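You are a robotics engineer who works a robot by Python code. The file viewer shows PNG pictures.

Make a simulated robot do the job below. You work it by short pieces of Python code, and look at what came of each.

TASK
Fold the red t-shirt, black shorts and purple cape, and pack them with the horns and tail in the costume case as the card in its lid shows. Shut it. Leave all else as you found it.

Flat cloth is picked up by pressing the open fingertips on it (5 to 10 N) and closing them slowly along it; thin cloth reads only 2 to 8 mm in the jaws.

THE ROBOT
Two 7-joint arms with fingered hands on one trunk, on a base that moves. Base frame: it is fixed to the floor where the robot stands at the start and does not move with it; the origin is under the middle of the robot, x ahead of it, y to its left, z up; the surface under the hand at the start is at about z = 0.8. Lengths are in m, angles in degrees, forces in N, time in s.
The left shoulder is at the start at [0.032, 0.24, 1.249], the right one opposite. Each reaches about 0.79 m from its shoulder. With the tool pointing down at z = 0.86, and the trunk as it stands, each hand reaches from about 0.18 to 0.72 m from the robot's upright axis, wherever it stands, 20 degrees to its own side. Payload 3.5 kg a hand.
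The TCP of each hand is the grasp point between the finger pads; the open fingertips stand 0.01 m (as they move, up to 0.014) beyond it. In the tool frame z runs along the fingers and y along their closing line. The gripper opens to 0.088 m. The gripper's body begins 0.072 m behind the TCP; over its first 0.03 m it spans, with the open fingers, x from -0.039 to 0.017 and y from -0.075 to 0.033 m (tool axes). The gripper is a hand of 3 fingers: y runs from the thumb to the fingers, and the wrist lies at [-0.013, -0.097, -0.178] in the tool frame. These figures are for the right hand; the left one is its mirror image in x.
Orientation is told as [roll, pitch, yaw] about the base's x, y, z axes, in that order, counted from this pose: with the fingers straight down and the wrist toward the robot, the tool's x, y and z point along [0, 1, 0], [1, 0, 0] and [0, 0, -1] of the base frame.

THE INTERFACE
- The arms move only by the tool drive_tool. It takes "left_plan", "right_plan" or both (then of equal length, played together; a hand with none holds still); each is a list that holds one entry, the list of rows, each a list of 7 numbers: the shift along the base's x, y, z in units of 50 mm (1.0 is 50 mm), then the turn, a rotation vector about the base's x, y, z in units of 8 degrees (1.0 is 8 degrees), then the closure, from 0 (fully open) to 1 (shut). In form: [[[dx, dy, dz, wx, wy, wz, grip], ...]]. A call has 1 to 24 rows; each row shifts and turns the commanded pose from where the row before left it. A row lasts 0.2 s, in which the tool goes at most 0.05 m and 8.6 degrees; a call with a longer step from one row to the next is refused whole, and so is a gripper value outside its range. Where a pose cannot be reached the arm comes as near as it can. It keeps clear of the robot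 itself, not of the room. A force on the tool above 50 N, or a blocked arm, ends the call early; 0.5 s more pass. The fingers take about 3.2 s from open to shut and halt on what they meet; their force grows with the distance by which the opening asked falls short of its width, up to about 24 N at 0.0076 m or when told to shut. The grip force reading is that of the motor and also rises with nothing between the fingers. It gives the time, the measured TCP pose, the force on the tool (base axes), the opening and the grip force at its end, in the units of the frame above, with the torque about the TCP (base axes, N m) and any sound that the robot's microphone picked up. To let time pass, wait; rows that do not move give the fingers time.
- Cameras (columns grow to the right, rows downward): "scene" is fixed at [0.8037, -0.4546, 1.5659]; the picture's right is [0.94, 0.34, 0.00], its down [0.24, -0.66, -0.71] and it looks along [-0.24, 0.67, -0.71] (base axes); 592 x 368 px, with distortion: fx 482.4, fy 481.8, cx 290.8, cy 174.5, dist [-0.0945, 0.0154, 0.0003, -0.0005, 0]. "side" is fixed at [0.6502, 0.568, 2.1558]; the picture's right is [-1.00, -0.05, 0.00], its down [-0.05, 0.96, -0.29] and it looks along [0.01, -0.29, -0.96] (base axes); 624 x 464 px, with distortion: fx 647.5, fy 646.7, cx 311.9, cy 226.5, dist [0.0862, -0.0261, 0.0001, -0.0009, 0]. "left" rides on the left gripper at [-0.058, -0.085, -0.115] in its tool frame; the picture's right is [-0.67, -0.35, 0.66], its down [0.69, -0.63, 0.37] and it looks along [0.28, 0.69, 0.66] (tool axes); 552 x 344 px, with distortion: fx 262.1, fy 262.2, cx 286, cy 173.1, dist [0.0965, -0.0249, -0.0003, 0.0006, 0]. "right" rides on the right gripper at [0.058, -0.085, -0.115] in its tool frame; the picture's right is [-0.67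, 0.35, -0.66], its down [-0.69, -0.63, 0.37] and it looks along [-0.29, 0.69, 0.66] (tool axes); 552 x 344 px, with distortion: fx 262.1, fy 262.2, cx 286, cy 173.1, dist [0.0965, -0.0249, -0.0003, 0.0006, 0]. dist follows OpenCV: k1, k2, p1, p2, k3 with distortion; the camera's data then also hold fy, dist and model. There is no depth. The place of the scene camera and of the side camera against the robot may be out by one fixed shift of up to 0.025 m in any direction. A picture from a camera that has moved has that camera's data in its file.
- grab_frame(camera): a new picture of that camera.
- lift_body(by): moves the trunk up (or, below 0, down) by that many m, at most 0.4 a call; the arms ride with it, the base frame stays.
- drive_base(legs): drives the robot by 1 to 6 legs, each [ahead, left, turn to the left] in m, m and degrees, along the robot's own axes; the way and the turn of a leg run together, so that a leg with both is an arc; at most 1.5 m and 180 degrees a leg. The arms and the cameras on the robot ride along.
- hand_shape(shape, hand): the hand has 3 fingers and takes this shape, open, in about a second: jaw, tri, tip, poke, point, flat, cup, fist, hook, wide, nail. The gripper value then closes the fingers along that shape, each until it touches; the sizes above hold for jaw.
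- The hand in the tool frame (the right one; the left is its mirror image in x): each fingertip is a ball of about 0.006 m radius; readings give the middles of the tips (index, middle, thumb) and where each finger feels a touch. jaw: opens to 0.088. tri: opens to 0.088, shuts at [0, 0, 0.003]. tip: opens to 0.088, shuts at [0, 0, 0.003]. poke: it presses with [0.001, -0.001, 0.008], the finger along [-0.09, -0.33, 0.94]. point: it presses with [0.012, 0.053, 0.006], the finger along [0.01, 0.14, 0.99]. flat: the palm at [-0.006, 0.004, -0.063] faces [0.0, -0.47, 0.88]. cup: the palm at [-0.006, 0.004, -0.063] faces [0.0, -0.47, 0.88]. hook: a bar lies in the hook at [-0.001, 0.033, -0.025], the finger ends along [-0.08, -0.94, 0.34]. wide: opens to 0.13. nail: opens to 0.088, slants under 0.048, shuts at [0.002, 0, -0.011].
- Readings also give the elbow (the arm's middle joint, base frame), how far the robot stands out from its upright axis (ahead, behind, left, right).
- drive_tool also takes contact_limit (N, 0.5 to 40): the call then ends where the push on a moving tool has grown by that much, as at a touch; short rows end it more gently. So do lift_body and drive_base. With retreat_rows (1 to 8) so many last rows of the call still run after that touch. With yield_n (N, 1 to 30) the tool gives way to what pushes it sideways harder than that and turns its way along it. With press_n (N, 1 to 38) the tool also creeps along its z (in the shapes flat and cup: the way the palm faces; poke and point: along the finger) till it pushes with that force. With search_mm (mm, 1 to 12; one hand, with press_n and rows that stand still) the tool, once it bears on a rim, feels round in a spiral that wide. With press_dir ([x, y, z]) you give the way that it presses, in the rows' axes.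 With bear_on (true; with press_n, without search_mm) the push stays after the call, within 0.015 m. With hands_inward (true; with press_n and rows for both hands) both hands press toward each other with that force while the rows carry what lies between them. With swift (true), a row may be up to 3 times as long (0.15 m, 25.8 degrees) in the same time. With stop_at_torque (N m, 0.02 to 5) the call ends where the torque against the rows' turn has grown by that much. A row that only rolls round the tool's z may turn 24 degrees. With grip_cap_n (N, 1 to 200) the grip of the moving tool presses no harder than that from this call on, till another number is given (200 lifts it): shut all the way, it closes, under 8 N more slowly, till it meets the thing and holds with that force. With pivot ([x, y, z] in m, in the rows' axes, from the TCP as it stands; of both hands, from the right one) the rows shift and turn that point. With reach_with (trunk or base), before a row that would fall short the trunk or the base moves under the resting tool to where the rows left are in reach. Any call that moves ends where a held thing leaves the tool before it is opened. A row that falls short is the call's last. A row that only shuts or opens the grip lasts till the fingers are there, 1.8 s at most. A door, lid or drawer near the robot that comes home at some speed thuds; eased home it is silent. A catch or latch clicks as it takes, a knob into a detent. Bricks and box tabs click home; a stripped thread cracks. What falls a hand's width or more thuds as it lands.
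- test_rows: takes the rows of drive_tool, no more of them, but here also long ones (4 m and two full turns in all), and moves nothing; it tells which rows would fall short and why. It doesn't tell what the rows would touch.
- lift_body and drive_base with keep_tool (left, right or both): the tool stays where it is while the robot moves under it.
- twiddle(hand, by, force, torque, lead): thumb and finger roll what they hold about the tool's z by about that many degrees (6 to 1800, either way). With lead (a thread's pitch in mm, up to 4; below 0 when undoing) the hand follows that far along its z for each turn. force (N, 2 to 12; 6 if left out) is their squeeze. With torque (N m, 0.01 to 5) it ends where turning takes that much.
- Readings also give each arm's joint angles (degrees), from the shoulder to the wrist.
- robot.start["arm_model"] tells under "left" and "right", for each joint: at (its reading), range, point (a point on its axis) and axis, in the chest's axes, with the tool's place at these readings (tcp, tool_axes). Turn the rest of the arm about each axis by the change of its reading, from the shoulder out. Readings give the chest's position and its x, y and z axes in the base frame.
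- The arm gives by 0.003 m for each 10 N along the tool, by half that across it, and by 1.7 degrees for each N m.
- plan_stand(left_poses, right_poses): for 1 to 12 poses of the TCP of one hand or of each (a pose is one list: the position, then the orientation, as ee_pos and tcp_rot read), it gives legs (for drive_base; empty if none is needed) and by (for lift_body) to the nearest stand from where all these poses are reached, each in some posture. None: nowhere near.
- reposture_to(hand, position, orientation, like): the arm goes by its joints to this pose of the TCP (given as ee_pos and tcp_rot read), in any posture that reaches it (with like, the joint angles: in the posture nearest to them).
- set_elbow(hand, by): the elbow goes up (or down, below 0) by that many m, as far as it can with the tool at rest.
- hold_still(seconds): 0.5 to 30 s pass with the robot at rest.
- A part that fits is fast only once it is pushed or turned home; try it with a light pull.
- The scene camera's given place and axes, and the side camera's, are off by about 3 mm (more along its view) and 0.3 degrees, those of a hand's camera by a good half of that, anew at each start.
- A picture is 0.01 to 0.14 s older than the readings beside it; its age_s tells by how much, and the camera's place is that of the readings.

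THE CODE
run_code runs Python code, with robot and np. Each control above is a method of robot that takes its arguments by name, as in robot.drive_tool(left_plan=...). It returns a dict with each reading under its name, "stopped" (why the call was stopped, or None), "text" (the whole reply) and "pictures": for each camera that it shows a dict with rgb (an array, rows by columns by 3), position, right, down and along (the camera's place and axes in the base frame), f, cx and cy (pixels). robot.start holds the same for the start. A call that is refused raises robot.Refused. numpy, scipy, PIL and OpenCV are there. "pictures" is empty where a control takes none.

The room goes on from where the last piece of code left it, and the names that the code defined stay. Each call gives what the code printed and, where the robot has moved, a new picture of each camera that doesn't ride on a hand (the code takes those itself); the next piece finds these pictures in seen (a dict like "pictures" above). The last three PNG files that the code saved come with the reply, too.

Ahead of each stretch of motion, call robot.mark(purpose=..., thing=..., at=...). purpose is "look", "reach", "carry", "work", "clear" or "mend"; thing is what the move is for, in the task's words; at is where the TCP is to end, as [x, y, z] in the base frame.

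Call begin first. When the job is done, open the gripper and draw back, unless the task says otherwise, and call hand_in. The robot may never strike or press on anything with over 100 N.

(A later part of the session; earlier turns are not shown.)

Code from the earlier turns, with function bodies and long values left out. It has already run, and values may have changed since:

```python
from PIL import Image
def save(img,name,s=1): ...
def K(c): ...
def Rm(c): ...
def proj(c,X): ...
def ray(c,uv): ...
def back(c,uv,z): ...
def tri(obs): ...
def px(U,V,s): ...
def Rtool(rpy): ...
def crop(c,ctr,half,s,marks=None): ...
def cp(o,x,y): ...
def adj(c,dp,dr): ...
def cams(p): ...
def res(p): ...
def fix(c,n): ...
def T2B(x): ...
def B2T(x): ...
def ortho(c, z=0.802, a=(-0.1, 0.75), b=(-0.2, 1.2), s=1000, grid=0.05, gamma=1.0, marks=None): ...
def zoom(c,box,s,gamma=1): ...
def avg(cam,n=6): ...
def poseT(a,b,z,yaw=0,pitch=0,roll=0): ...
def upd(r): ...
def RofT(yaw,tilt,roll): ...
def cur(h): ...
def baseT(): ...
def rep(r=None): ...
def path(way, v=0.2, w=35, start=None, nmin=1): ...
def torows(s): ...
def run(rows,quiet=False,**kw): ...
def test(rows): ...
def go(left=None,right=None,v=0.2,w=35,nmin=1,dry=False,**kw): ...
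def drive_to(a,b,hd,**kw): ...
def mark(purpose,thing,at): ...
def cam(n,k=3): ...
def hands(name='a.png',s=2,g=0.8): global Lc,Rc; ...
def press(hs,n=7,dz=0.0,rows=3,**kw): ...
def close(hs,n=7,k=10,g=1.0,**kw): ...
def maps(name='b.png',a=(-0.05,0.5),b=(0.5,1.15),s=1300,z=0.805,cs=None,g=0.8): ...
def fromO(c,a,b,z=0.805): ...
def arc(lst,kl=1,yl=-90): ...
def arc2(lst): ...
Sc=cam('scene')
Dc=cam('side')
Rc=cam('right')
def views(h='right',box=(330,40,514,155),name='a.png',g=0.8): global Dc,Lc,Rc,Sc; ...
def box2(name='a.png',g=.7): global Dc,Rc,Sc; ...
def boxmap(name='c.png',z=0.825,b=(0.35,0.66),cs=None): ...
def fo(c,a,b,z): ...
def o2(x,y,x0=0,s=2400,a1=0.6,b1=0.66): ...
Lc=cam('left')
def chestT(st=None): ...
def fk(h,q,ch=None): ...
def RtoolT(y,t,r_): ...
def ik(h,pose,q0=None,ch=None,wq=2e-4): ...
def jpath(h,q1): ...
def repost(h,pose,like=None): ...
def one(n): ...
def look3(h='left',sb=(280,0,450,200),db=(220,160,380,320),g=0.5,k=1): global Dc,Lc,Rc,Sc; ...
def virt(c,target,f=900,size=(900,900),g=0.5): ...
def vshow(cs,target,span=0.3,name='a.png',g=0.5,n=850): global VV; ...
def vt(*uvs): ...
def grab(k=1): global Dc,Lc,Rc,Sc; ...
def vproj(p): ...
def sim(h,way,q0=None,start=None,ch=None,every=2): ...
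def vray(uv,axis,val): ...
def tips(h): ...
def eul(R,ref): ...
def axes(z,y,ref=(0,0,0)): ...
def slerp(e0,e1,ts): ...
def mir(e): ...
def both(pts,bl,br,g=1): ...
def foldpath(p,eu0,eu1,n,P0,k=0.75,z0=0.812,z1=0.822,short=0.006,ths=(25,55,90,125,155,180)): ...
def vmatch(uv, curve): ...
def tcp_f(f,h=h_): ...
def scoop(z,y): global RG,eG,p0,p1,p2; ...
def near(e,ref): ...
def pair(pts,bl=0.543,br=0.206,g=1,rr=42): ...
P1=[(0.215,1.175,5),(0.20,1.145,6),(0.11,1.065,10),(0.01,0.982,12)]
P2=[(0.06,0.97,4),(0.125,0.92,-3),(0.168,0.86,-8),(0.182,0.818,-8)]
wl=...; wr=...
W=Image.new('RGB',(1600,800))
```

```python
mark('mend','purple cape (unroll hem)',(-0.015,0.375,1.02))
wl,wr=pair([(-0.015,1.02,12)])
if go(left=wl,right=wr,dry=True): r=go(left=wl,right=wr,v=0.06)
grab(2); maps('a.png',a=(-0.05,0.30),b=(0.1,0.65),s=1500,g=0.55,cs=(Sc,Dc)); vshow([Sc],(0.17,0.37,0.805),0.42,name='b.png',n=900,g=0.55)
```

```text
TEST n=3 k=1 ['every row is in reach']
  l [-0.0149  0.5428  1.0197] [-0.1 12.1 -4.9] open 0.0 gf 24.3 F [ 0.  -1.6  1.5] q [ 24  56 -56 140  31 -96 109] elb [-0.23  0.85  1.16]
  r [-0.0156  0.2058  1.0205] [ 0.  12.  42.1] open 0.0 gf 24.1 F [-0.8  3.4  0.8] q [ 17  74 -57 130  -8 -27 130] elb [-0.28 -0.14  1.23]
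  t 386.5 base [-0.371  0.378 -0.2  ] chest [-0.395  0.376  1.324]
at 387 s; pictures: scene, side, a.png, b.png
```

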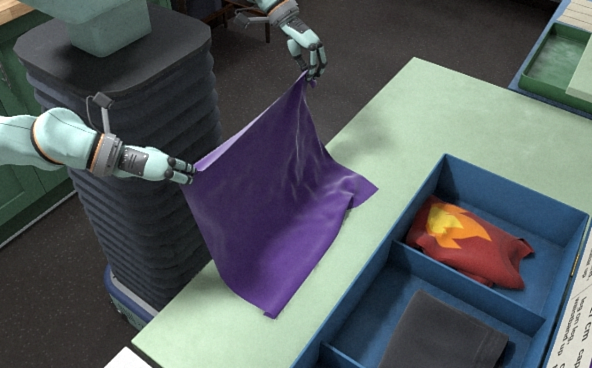

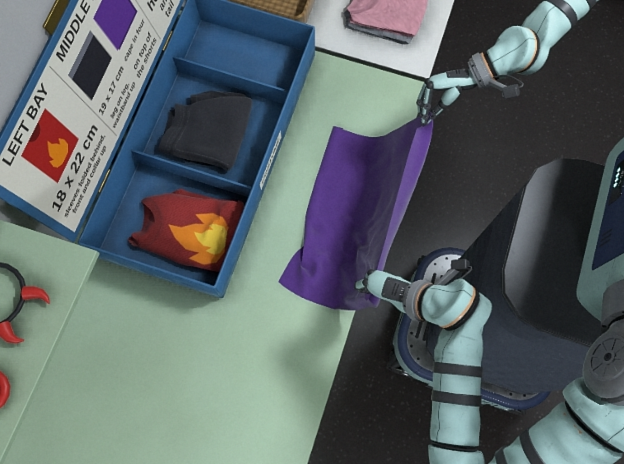

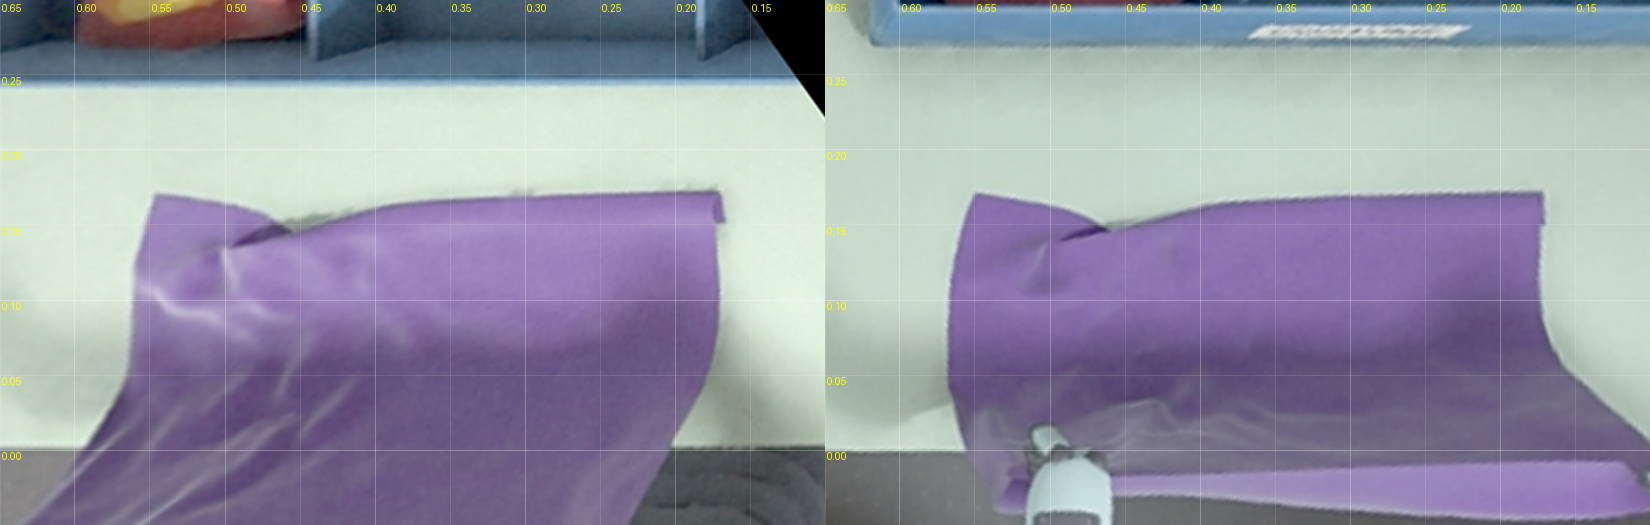

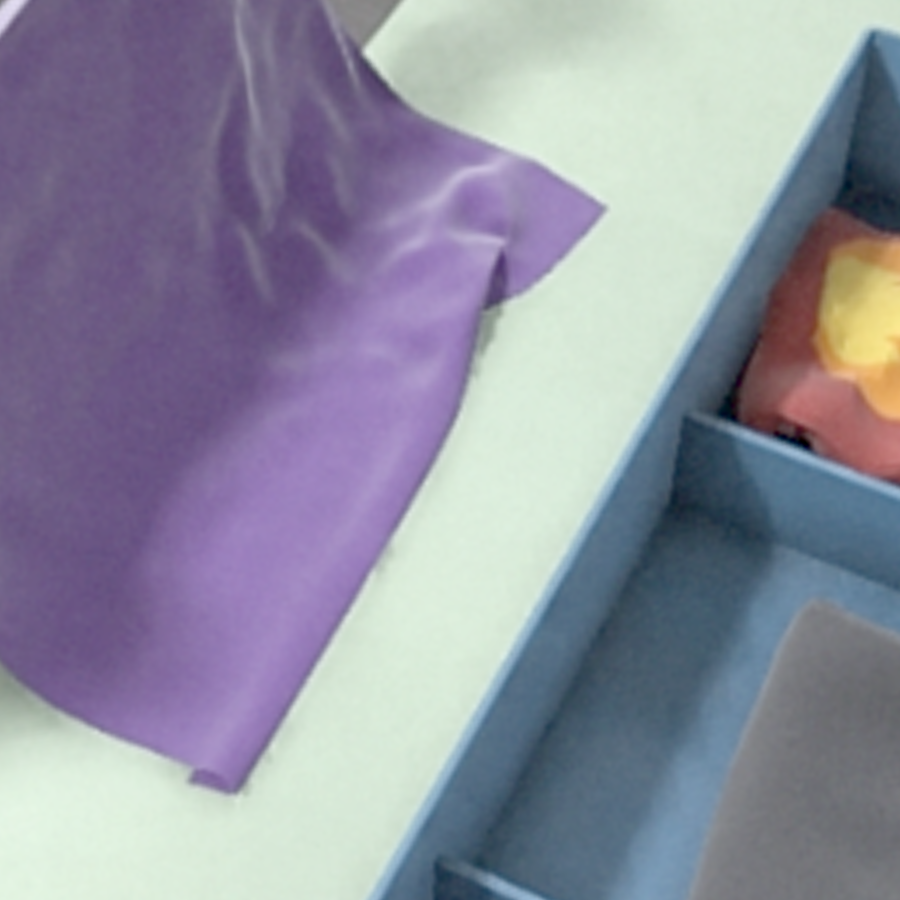

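```python
mark('mend','purple cape (lay again)',(0.235,0.375,0.975))
r=drive_to(-0.44,0.378,0)
P0_=[(-0.06,1.09,5),(-0.035,1.145,0)]
P1=[(0.0,1.142,-3),(0.075,1.13,-6),(0.155,1.055,-8),(0.23,0.978,-6)]
P2=[(0.175,0.97,5),(0.10,0.92,18),(0.05,0.86,28),(0.035,0.82,32)]
wl,wr=pair(P0_+P1+P2);print(go(left=wl,right=wr,dry=True))
wl,wr=pair(P0_)
if go(left=wl,right=wr,dry=True): r=go(left=wl,right=wr,v=0.1)
grab(1); vshow([Sc,Dc],(0.0,0.37,0.9),0.55,n=800,g=0.55)
```

```text
l [-0.0898  0.5444  1.0214] [ 0.3 12.5 -5.1] open 0.0 gf 24.0 F [-1.5  0.   0.2] q [ 24  56 -56 140  31 -96 109] elb [-0.3   0.85  1.16]
  r [-0.0888  0.2077  1.0219] [ 0.3 12.3 42.1] open 0.0 gf 24.4 F [-1.3  2.9  0.6] q [ 17  74 -57 130  -8 -27 130] elb [-0.35 -0.14  1.23]
  t 388.3 base [-0.441  0.378  0.5  ] chest [-0.47   0.376  1.323]
TEST n=20 k=1 ['right hand would fall short: row 12 (row 12: the arm is stretched; short by 0.011 m and 0.0 degrees; another posture of the arm reaches the last pose; with reach_with the robot looks for a place from which the rows are in reach)']
False
TEST n=5 k=1 ['every row is in reach']
  l [-0.0302  0.5427  1.1437] [ 0.1 -0.2 -5. ] open 0.0 gf 23.8 F [-2.1  0.2 -1.1] q [  50   60  -43  133   83 -110  110] elb [-0.22  0.84  1.25]
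  r [-0.0295  0.2054  1.1438] [ 0.  -0.  42.1] open 0.0 gf 23.9 F [1.  2.  0.4] q [ 66  88 -80 132  50 -26 111] elb [-0.29 -0.14  1.37]
  t 390.6 base [-0.44   0.378  0.5  ] chest [-0.463  0.376  1.323]
at 391 s; pictures: scene, side, a.png
```

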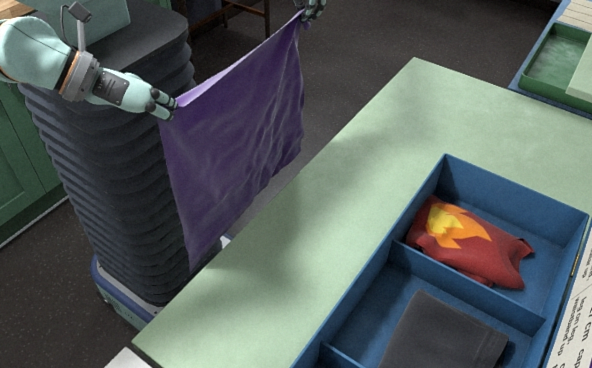

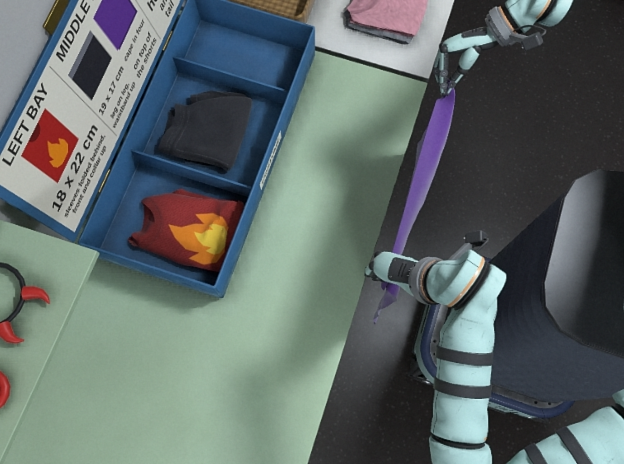

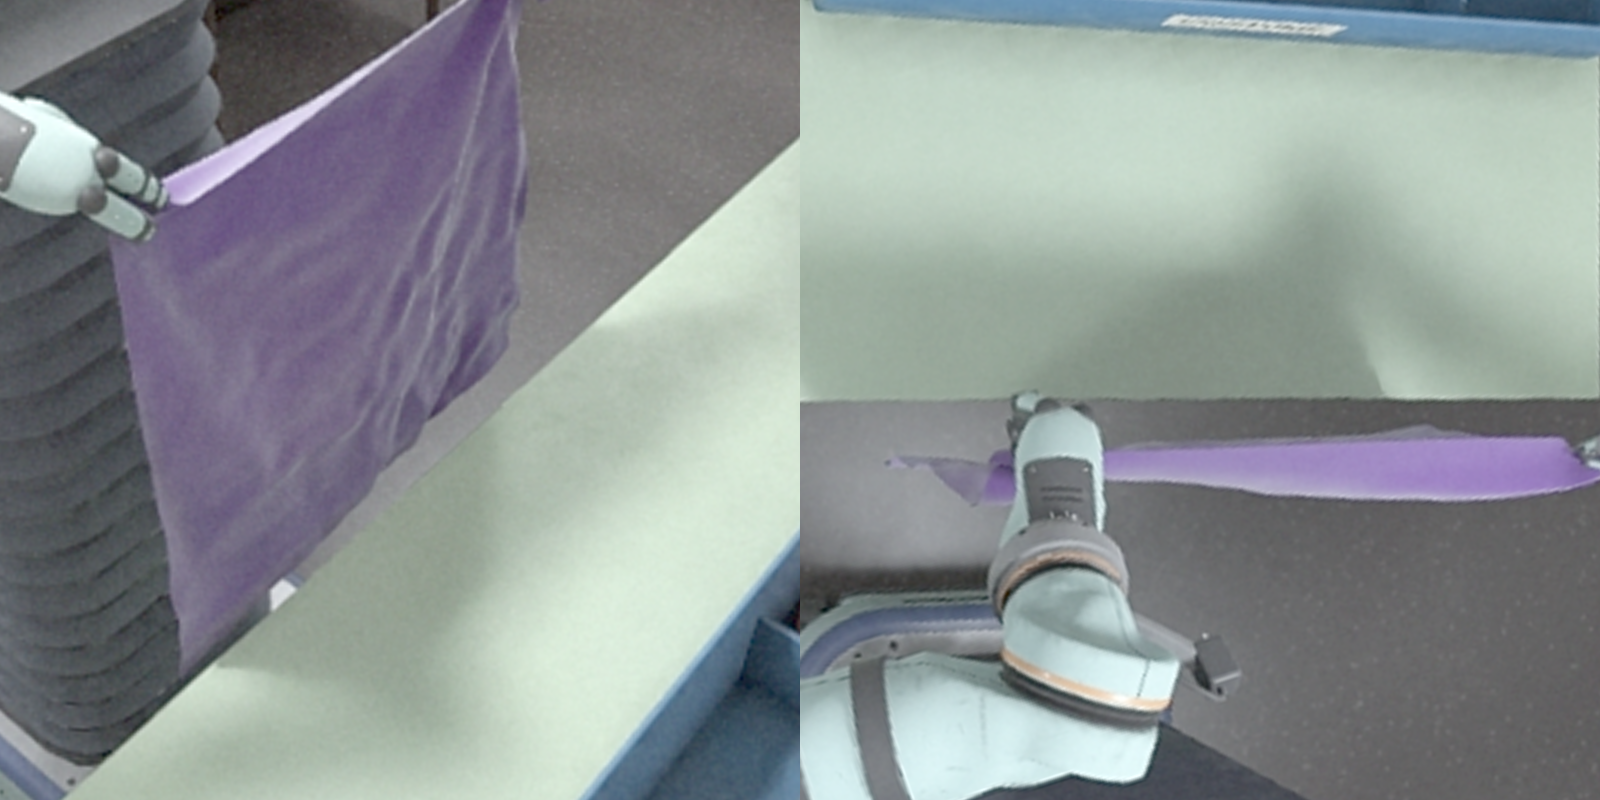

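```python
for uv in [(183,675),(300,560),(420,440),(508,340)]: print(uv,[np.round(vray(uv,0,a),3) for a in (-0.025,-0.045)])
P1=[(0.0,1.13,-3),(0.065,1.12,-5),(0.145,1.052,-2),(0.222,0.98,4)]
wl,wr=pair(P1+P2)
mark('work','purple cape (first fold)',(0.035,0.375,0.82))
if go(left=wl,right=wr,dry=True):
    wl,wr=pair(P1);r=go(left=wl,right=wr,v=0.09)
grab(2); maps('a.png',a=(-0.05,0.30),b=(0.1,0.65),s=1500,g=0.55,cs=(Sc,Dc,Lc,Rc))
```

```text
(183, 675) [array([-0.025,  0.17 ,  0.772]), array([-0.045,  0.184,  0.738])]
(300, 560) [array([-0.025,  0.288,  0.784]), array([-0.045,  0.306,  0.75 ])]
(420, 440) [array([-0.025,  0.424,  0.801]), array([-0.045,  0.448,  0.768])]
(508, 340) [array([-0.025,  0.534,  0.828]), array([-0.045,  0.563,  0.797])]
TEST n=16 k=1 ['every row is in reach']
  l [0.2227 0.5436 0.9801] [-0.4  4.  -4.9] open 0.0 gf 23.9 F [ 0.7 -1.   0.8] q [ 56  27 -48  53  52 -55  53] elb [-0.15  0.69  1.19]
  r [0.2218 0.2066 0.98  ] [ 0.1  3.4 41.9] open 0.0 gf 24.0 F [-0.6  2.8  0.8] q [ 56  32 -55  38 127 -34  -1] elb [-0.15  0.04  1.2 ]
  t 396.5 base [-0.44   0.378  0.5  ] chest [-0.461  0.376  1.323]
at 398 s; pictures: scene, side, a.png
```

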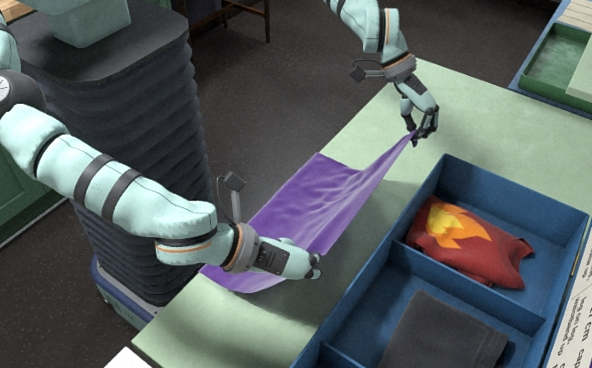

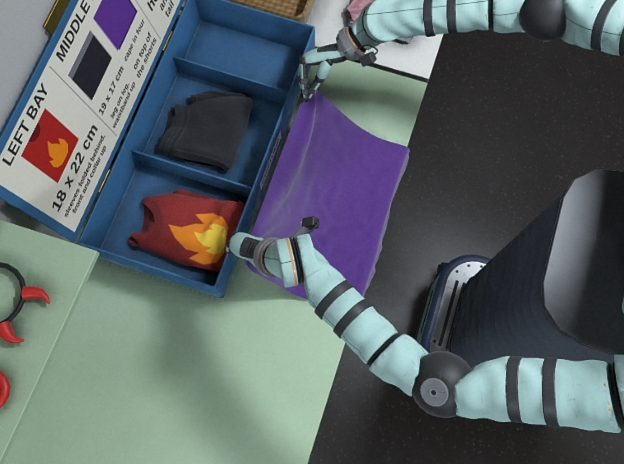

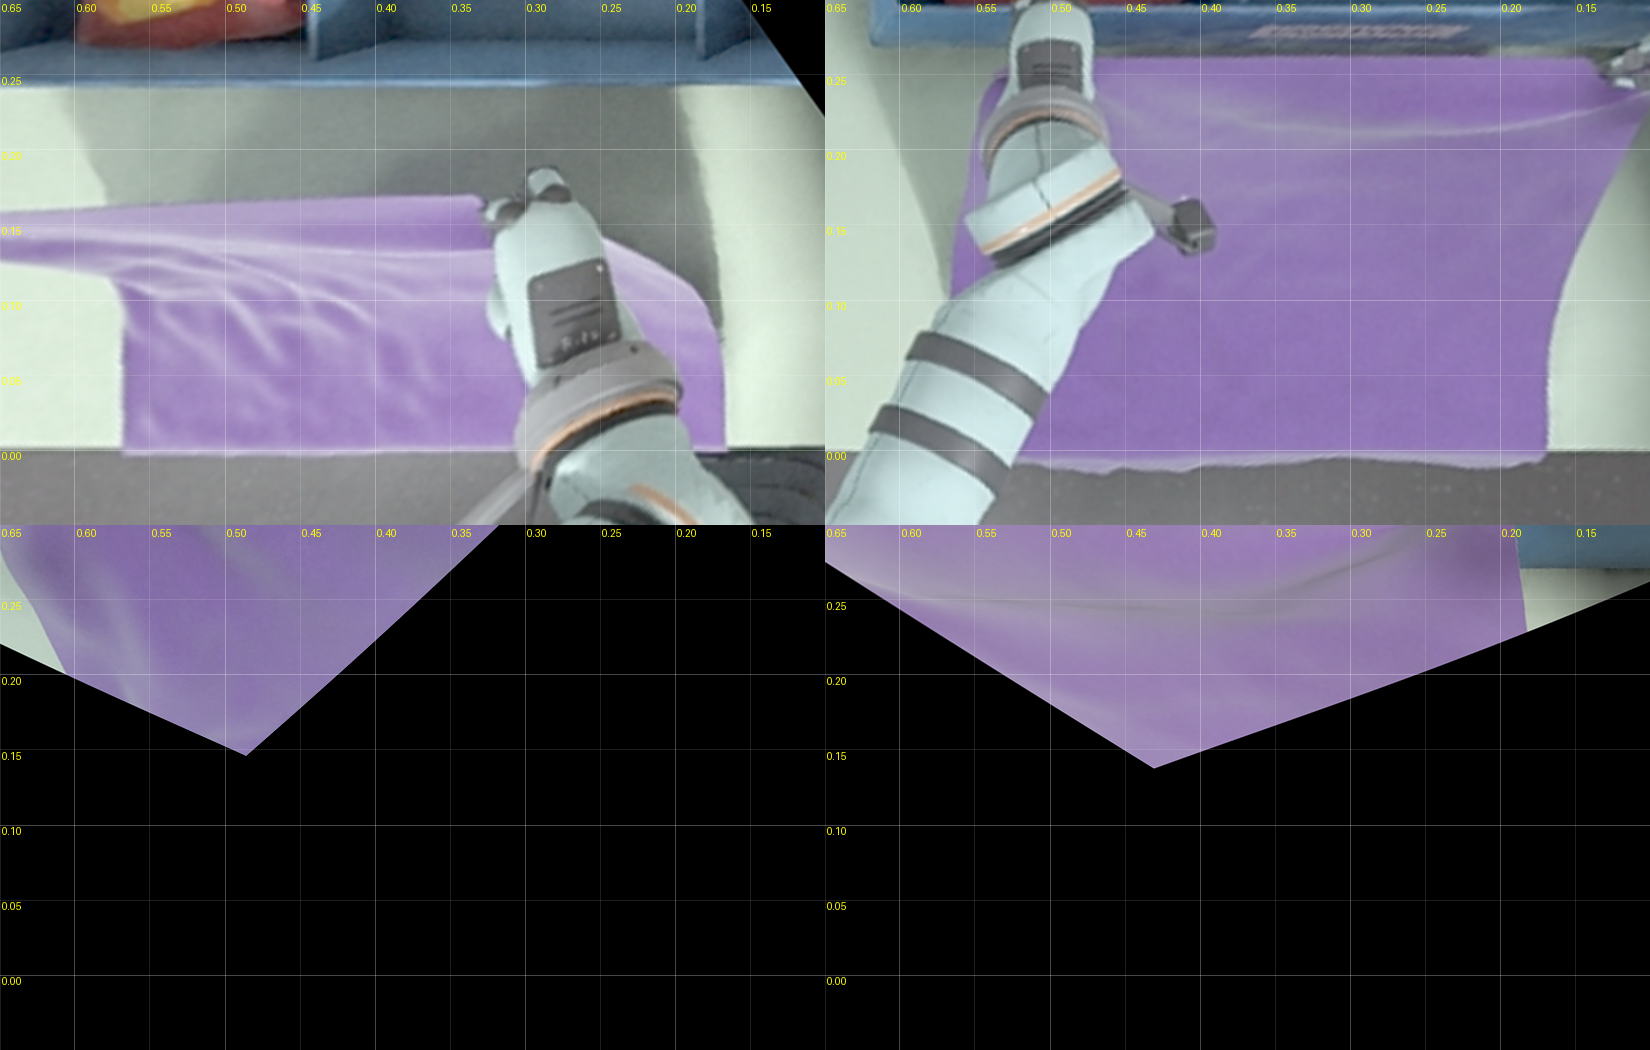

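```python
wl,wr=pair([(0.228,1.045,4)])
if go(left=wl,right=wr,dry=True): r=go(left=wl,right=wr,v=0.06)
grab(2); maps('a.png',a=(-0.05,0.30),b=(0.1,0.65),s=1500,g=0.55,cs=(Sc,Dc))
```

```text
TEST n=3 k=1 ['every row is in reach']
  l [0.2281 0.5425 1.0444] [ 0.   3.9 -4.8] open 0.0 gf 24.1 F [-1.9  0.5  0.1] q [ 60  30 -45  59  57 -65  56] elb [-0.14  0.7   1.22]
  r [0.2277 0.2058 1.0448] [-0.1  4.3 42.2] open 0.0 gf 24.1 F [-1.9  2.   1.1] q [ 61  41 -63  50 124 -31  13] elb [-0.15  0.01  1.24]
  t 403.0 base [-0.44   0.378  0.5  ] chest [-0.461  0.376  1.324]
at 404 s; pictures: scene, side, a.png
```

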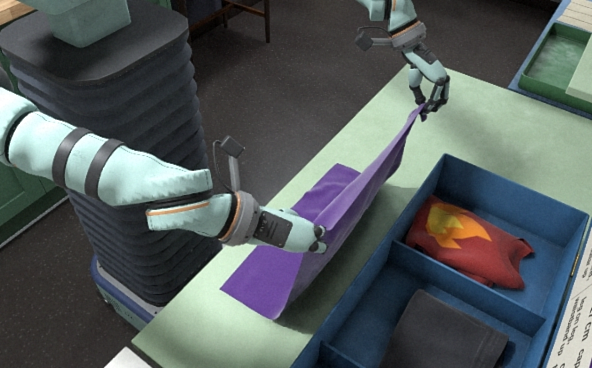

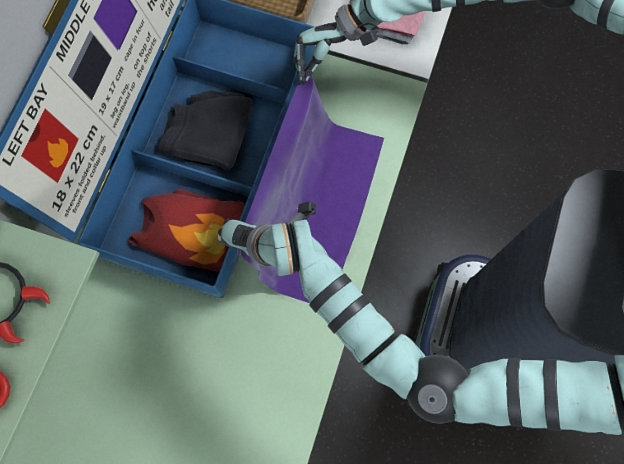

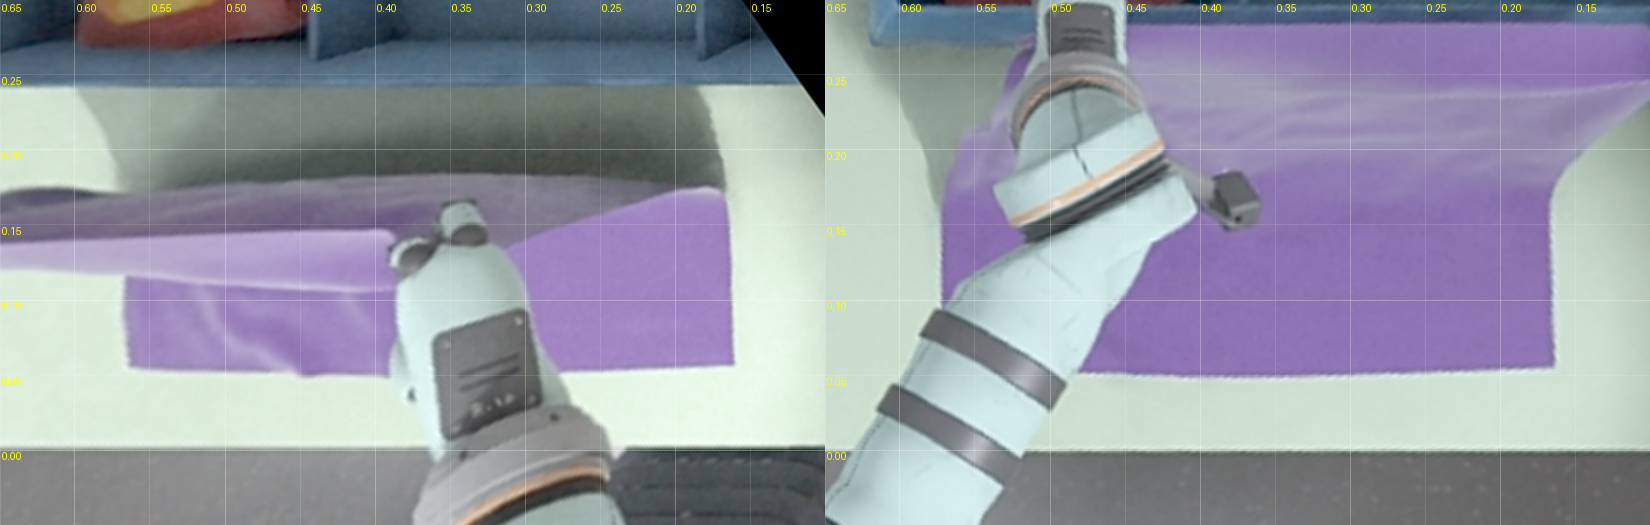

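```python
P2=[(0.232,0.99,4),(0.19,0.965,10),(0.125,0.915,22),(0.082,0.86,30),(0.07,0.832,32)]
wl,wr=pair(P2,bl=0.538,br=0.201,rr=36)
wl[0]=(0.232,0.543,0.99,0,4,-5,1);wr[0]=(0.232,0.206,0.99,0,4,42,1)
if go(left=wl,right=wr,dry=True): r=go(left=wl,right=wr,v=0.09)
grab(2); maps('a.png',a=(-0.05,0.30),b=(0.1,0.65),s=1500,g=0.55,cs=(Sc,Dc)); hands('b.png',1.8,0.55)
```

```text
TEST n=9 k=1 ['every row is in reach']
  l [0.0688 0.5379 0.8325] [ 0.4 32.1 -5.6] open 0.0 gf 24.3 F [ 1.8 -2.1  1.1] q [ 13  20 -39  73 -48 -31 103] elb [-0.34  0.7   1.05]
  r [0.0703 0.2015 0.8324] [ 0.  31.8 35.8] open 0.0 gf 23.7 F [-0.9  3.4  1.3] q [ 34  37 -82  58  68  41  10] elb [-0.25 -0.    1.12]
  t 411.4 base [-0.44   0.378  0.5  ] chest [-0.463  0.376  1.324]
at 411 s; pictures: scene, side, a.png, b.png
```

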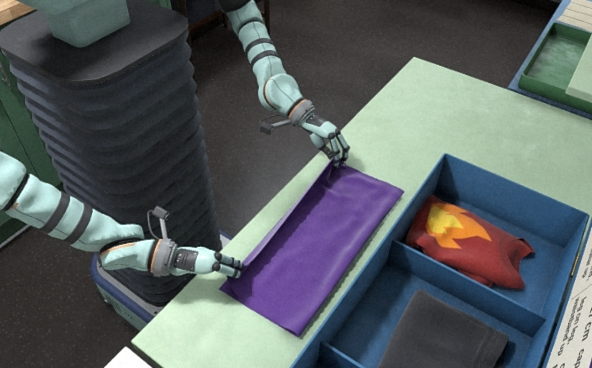

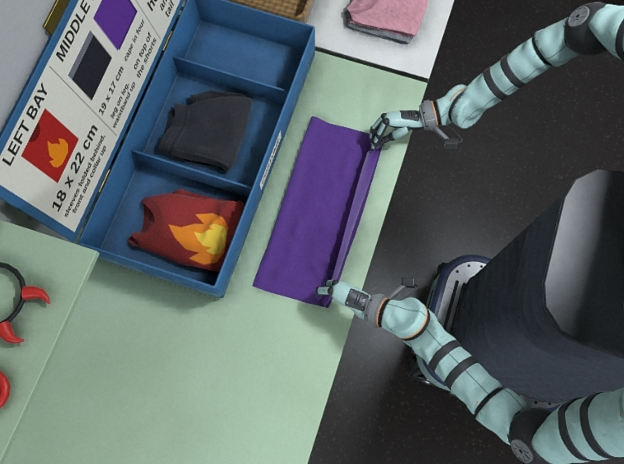

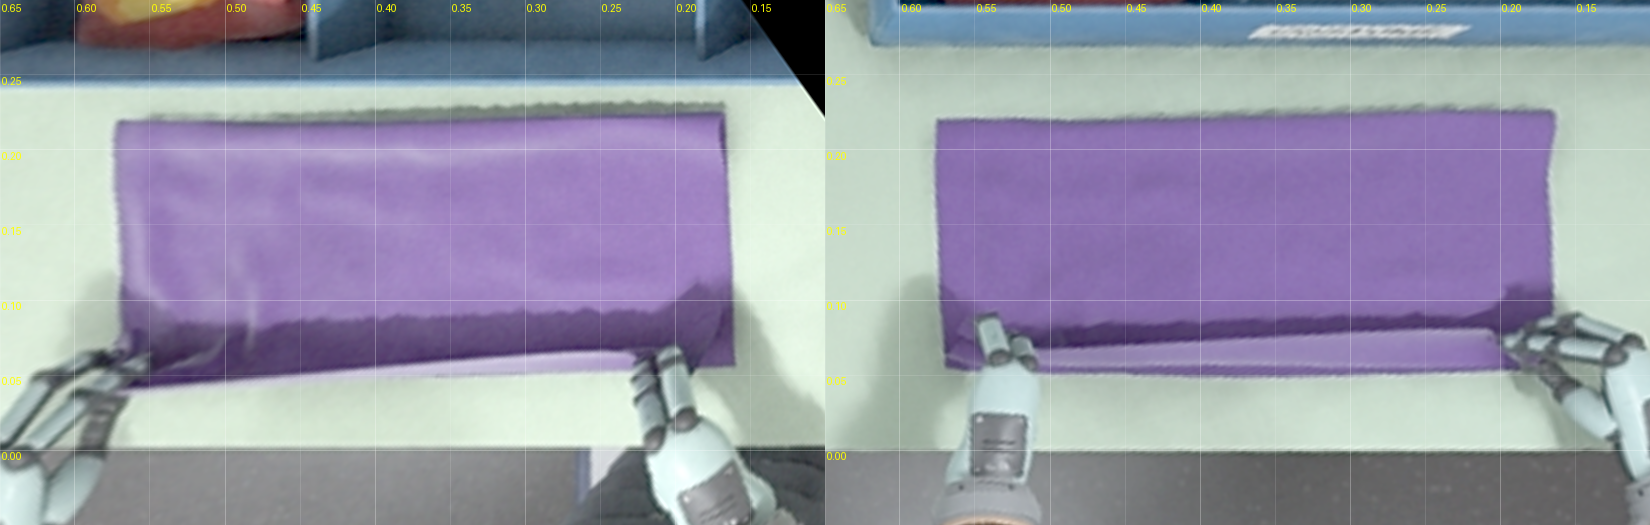

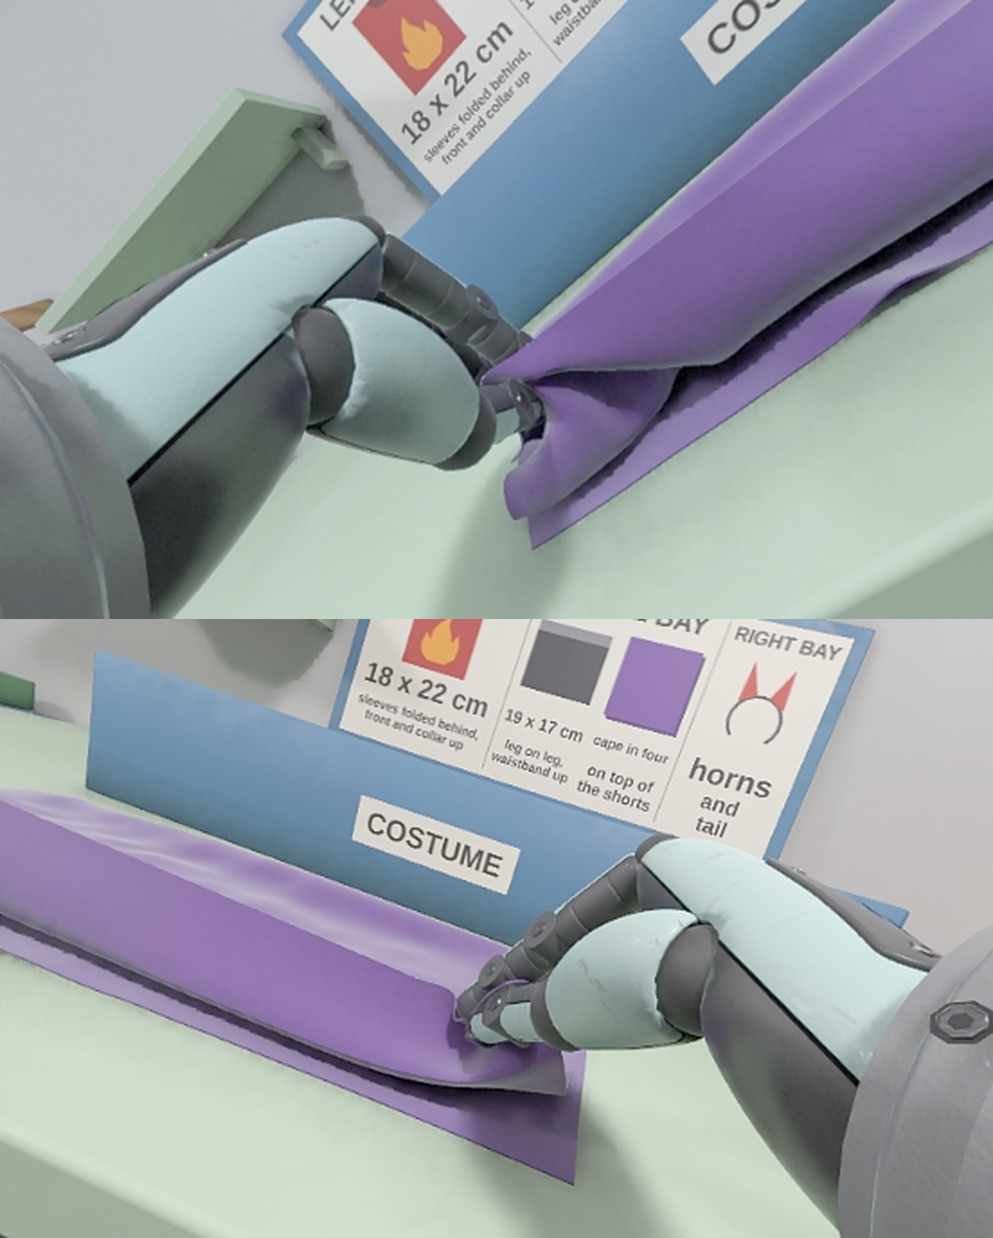

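```python
mark('mend','purple cape (first fold)',(0.068,0.37,0.816))
P=[(0.13,0.925,26),(0.215,0.985,18),(0.25,0.975,16),(0.215,0.955,18),(0.15,0.908,25),(0.105,0.856,32),(0.075,0.825,38),(0.068,0.817,40)]
wl,wr=pair(P,bl=0.538,br=0.201,rr=32)
if go(left=wl,right=wr,dry=True): r=go(left=wl,right=wr,v=[.12,.12,.08,.08,.1,.1,.08,.05])
grab(2); maps('a.png',a=(-0.05,0.30),b=(0.1,0.65),s=1500,g=0.55,cs=(Sc,Dc)); hands('b.png',1.8,0.55)
```

```text
TEST n=14 k=1 ['every row is in reach']
  l [0.068  0.5383 0.8177] [ 0.3 40.  -5.2] open 0.0 gf 24.0 F [-1.4 -0.3  2.8] q [ 12  15 -36  63 -85 -31 134] elb [-0.34  0.68  1.04]
  r [0.0674 0.2014 0.8182] [-0.1 40.4 32.1] open 0.0 gf 23.5 F [-0.9  2.2  2.9] q [ 13   1  12  48 131 -45 -96] elb [-0.33  0.13  1.04]
  t 418.4 base [-0.44   0.378  0.5  ] chest [-0.464  0.377  1.323]
at 418 s; pictures: scene, side, a.png, b.png
```

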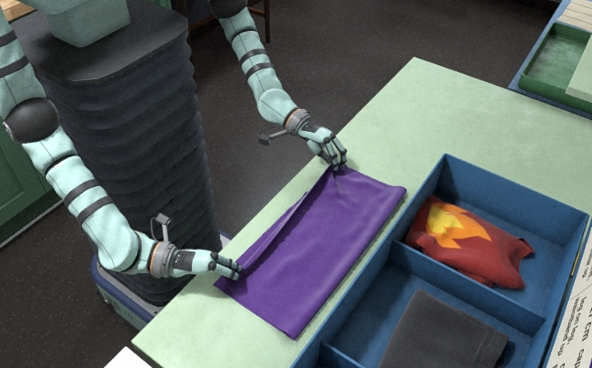

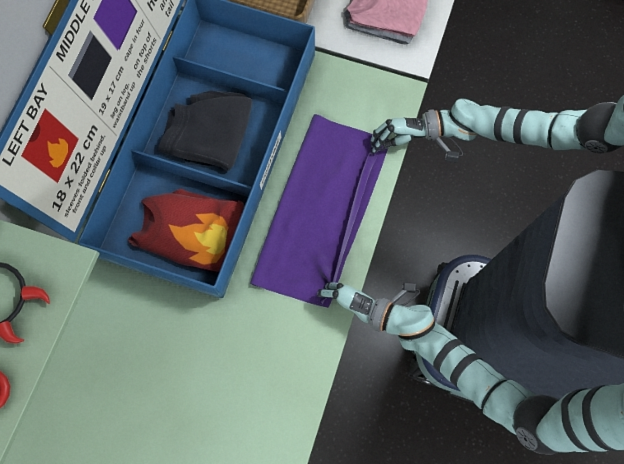

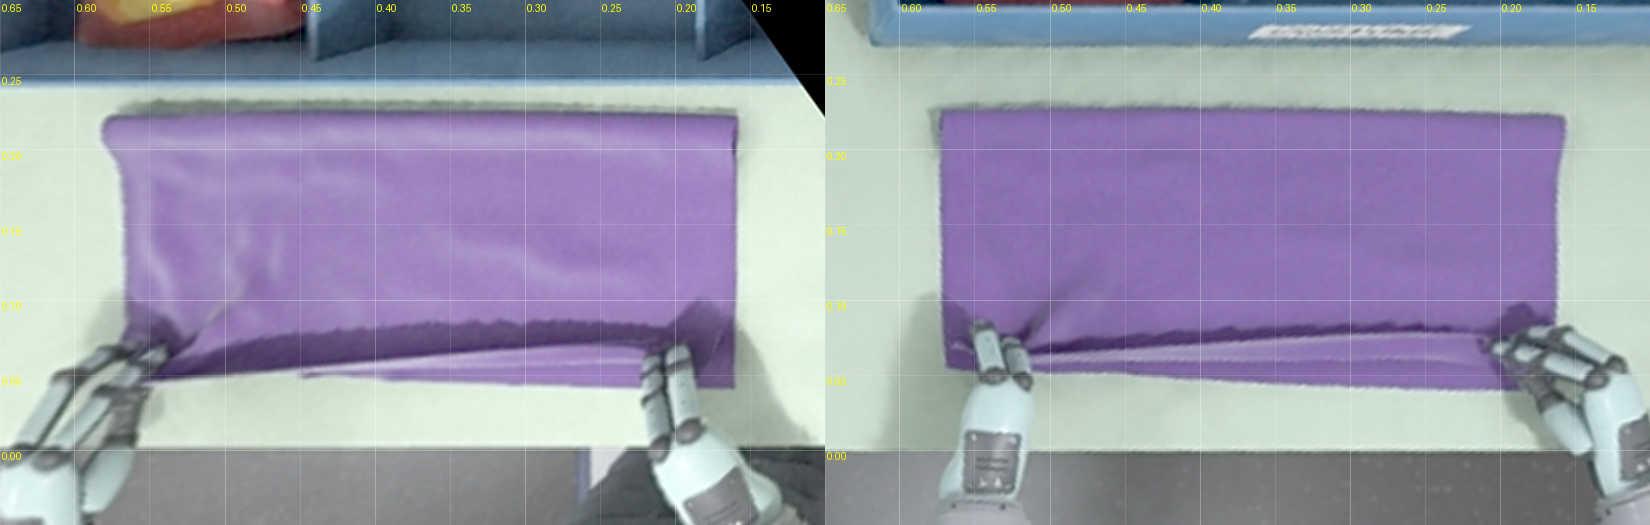

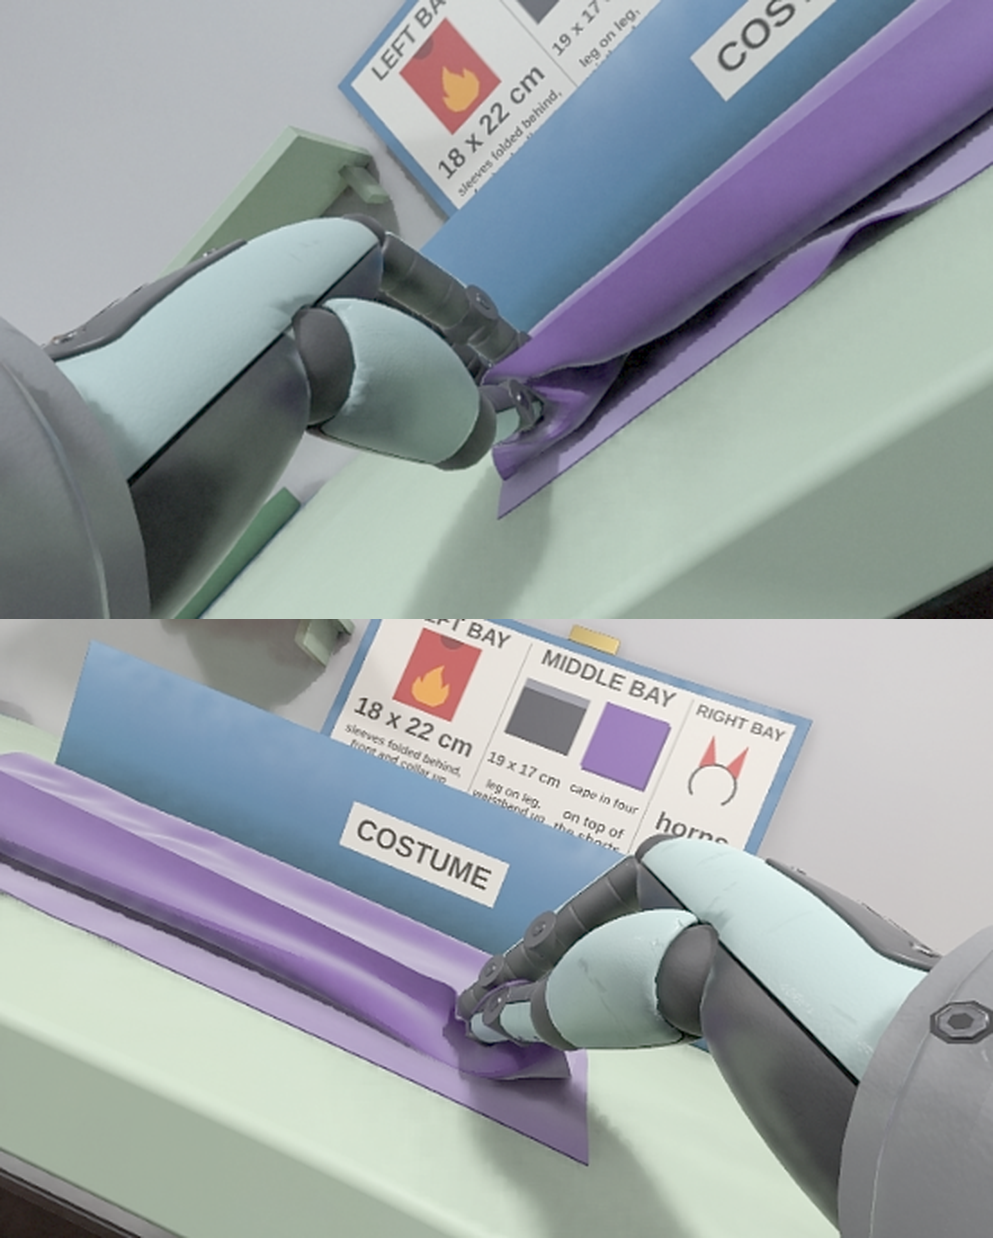

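```python
mark('clear','purple cape',(0.0,0.37,0.9))
wl,wr=pair([(0.066,0.822,18)],bl=0.538,br=0.201,rr=25,g=0.74)
r=go(left=wl,right=wr,nmin=5,quiet=True)
wl,wr=pair([(0.045,0.821,8),(0.012,0.82,5),(0.0,0.85,8),(0.0,0.90,10)],bl=0.538,br=0.201,rr=22,g=0.72)
if go(left=wl,right=wr,dry=True): r=go(left=wl,right=wr,v=[0.05,0.06,0.1,0.15])
grab(2); maps('a.png',a=(-0.05,0.30),b=(0.1,0.65),s=1500,g=0.55,cs=(Sc,Dc)); hands('b.png',1.8,0.55)
```

```text
TEST n=6 k=1 ['every row is in reach']
  l [-0.      0.5374  0.9005] [-0.1 10.2 -5.1] open 0.0238 gf 0.0 F [0.2 0.4 0.5] q [ 11  31 -38 106  16 -67  73] elb [-0.34  0.76  1.07]
  r [0.0002 0.2007 0.9003] [ 0.2  9.8 21.7] open 0.0246 gf 0.1 F [-1.4  2.  -0.6] q [ 48  58 -92 104 155  43 -64] elb [-0.23 -0.08  1.22]
  t 423.1 base [-0.44   0.378  0.5  ] chest [-0.463  0.376  1.324]
at 423 s; pictures: scene, side, a.png, b.png
```

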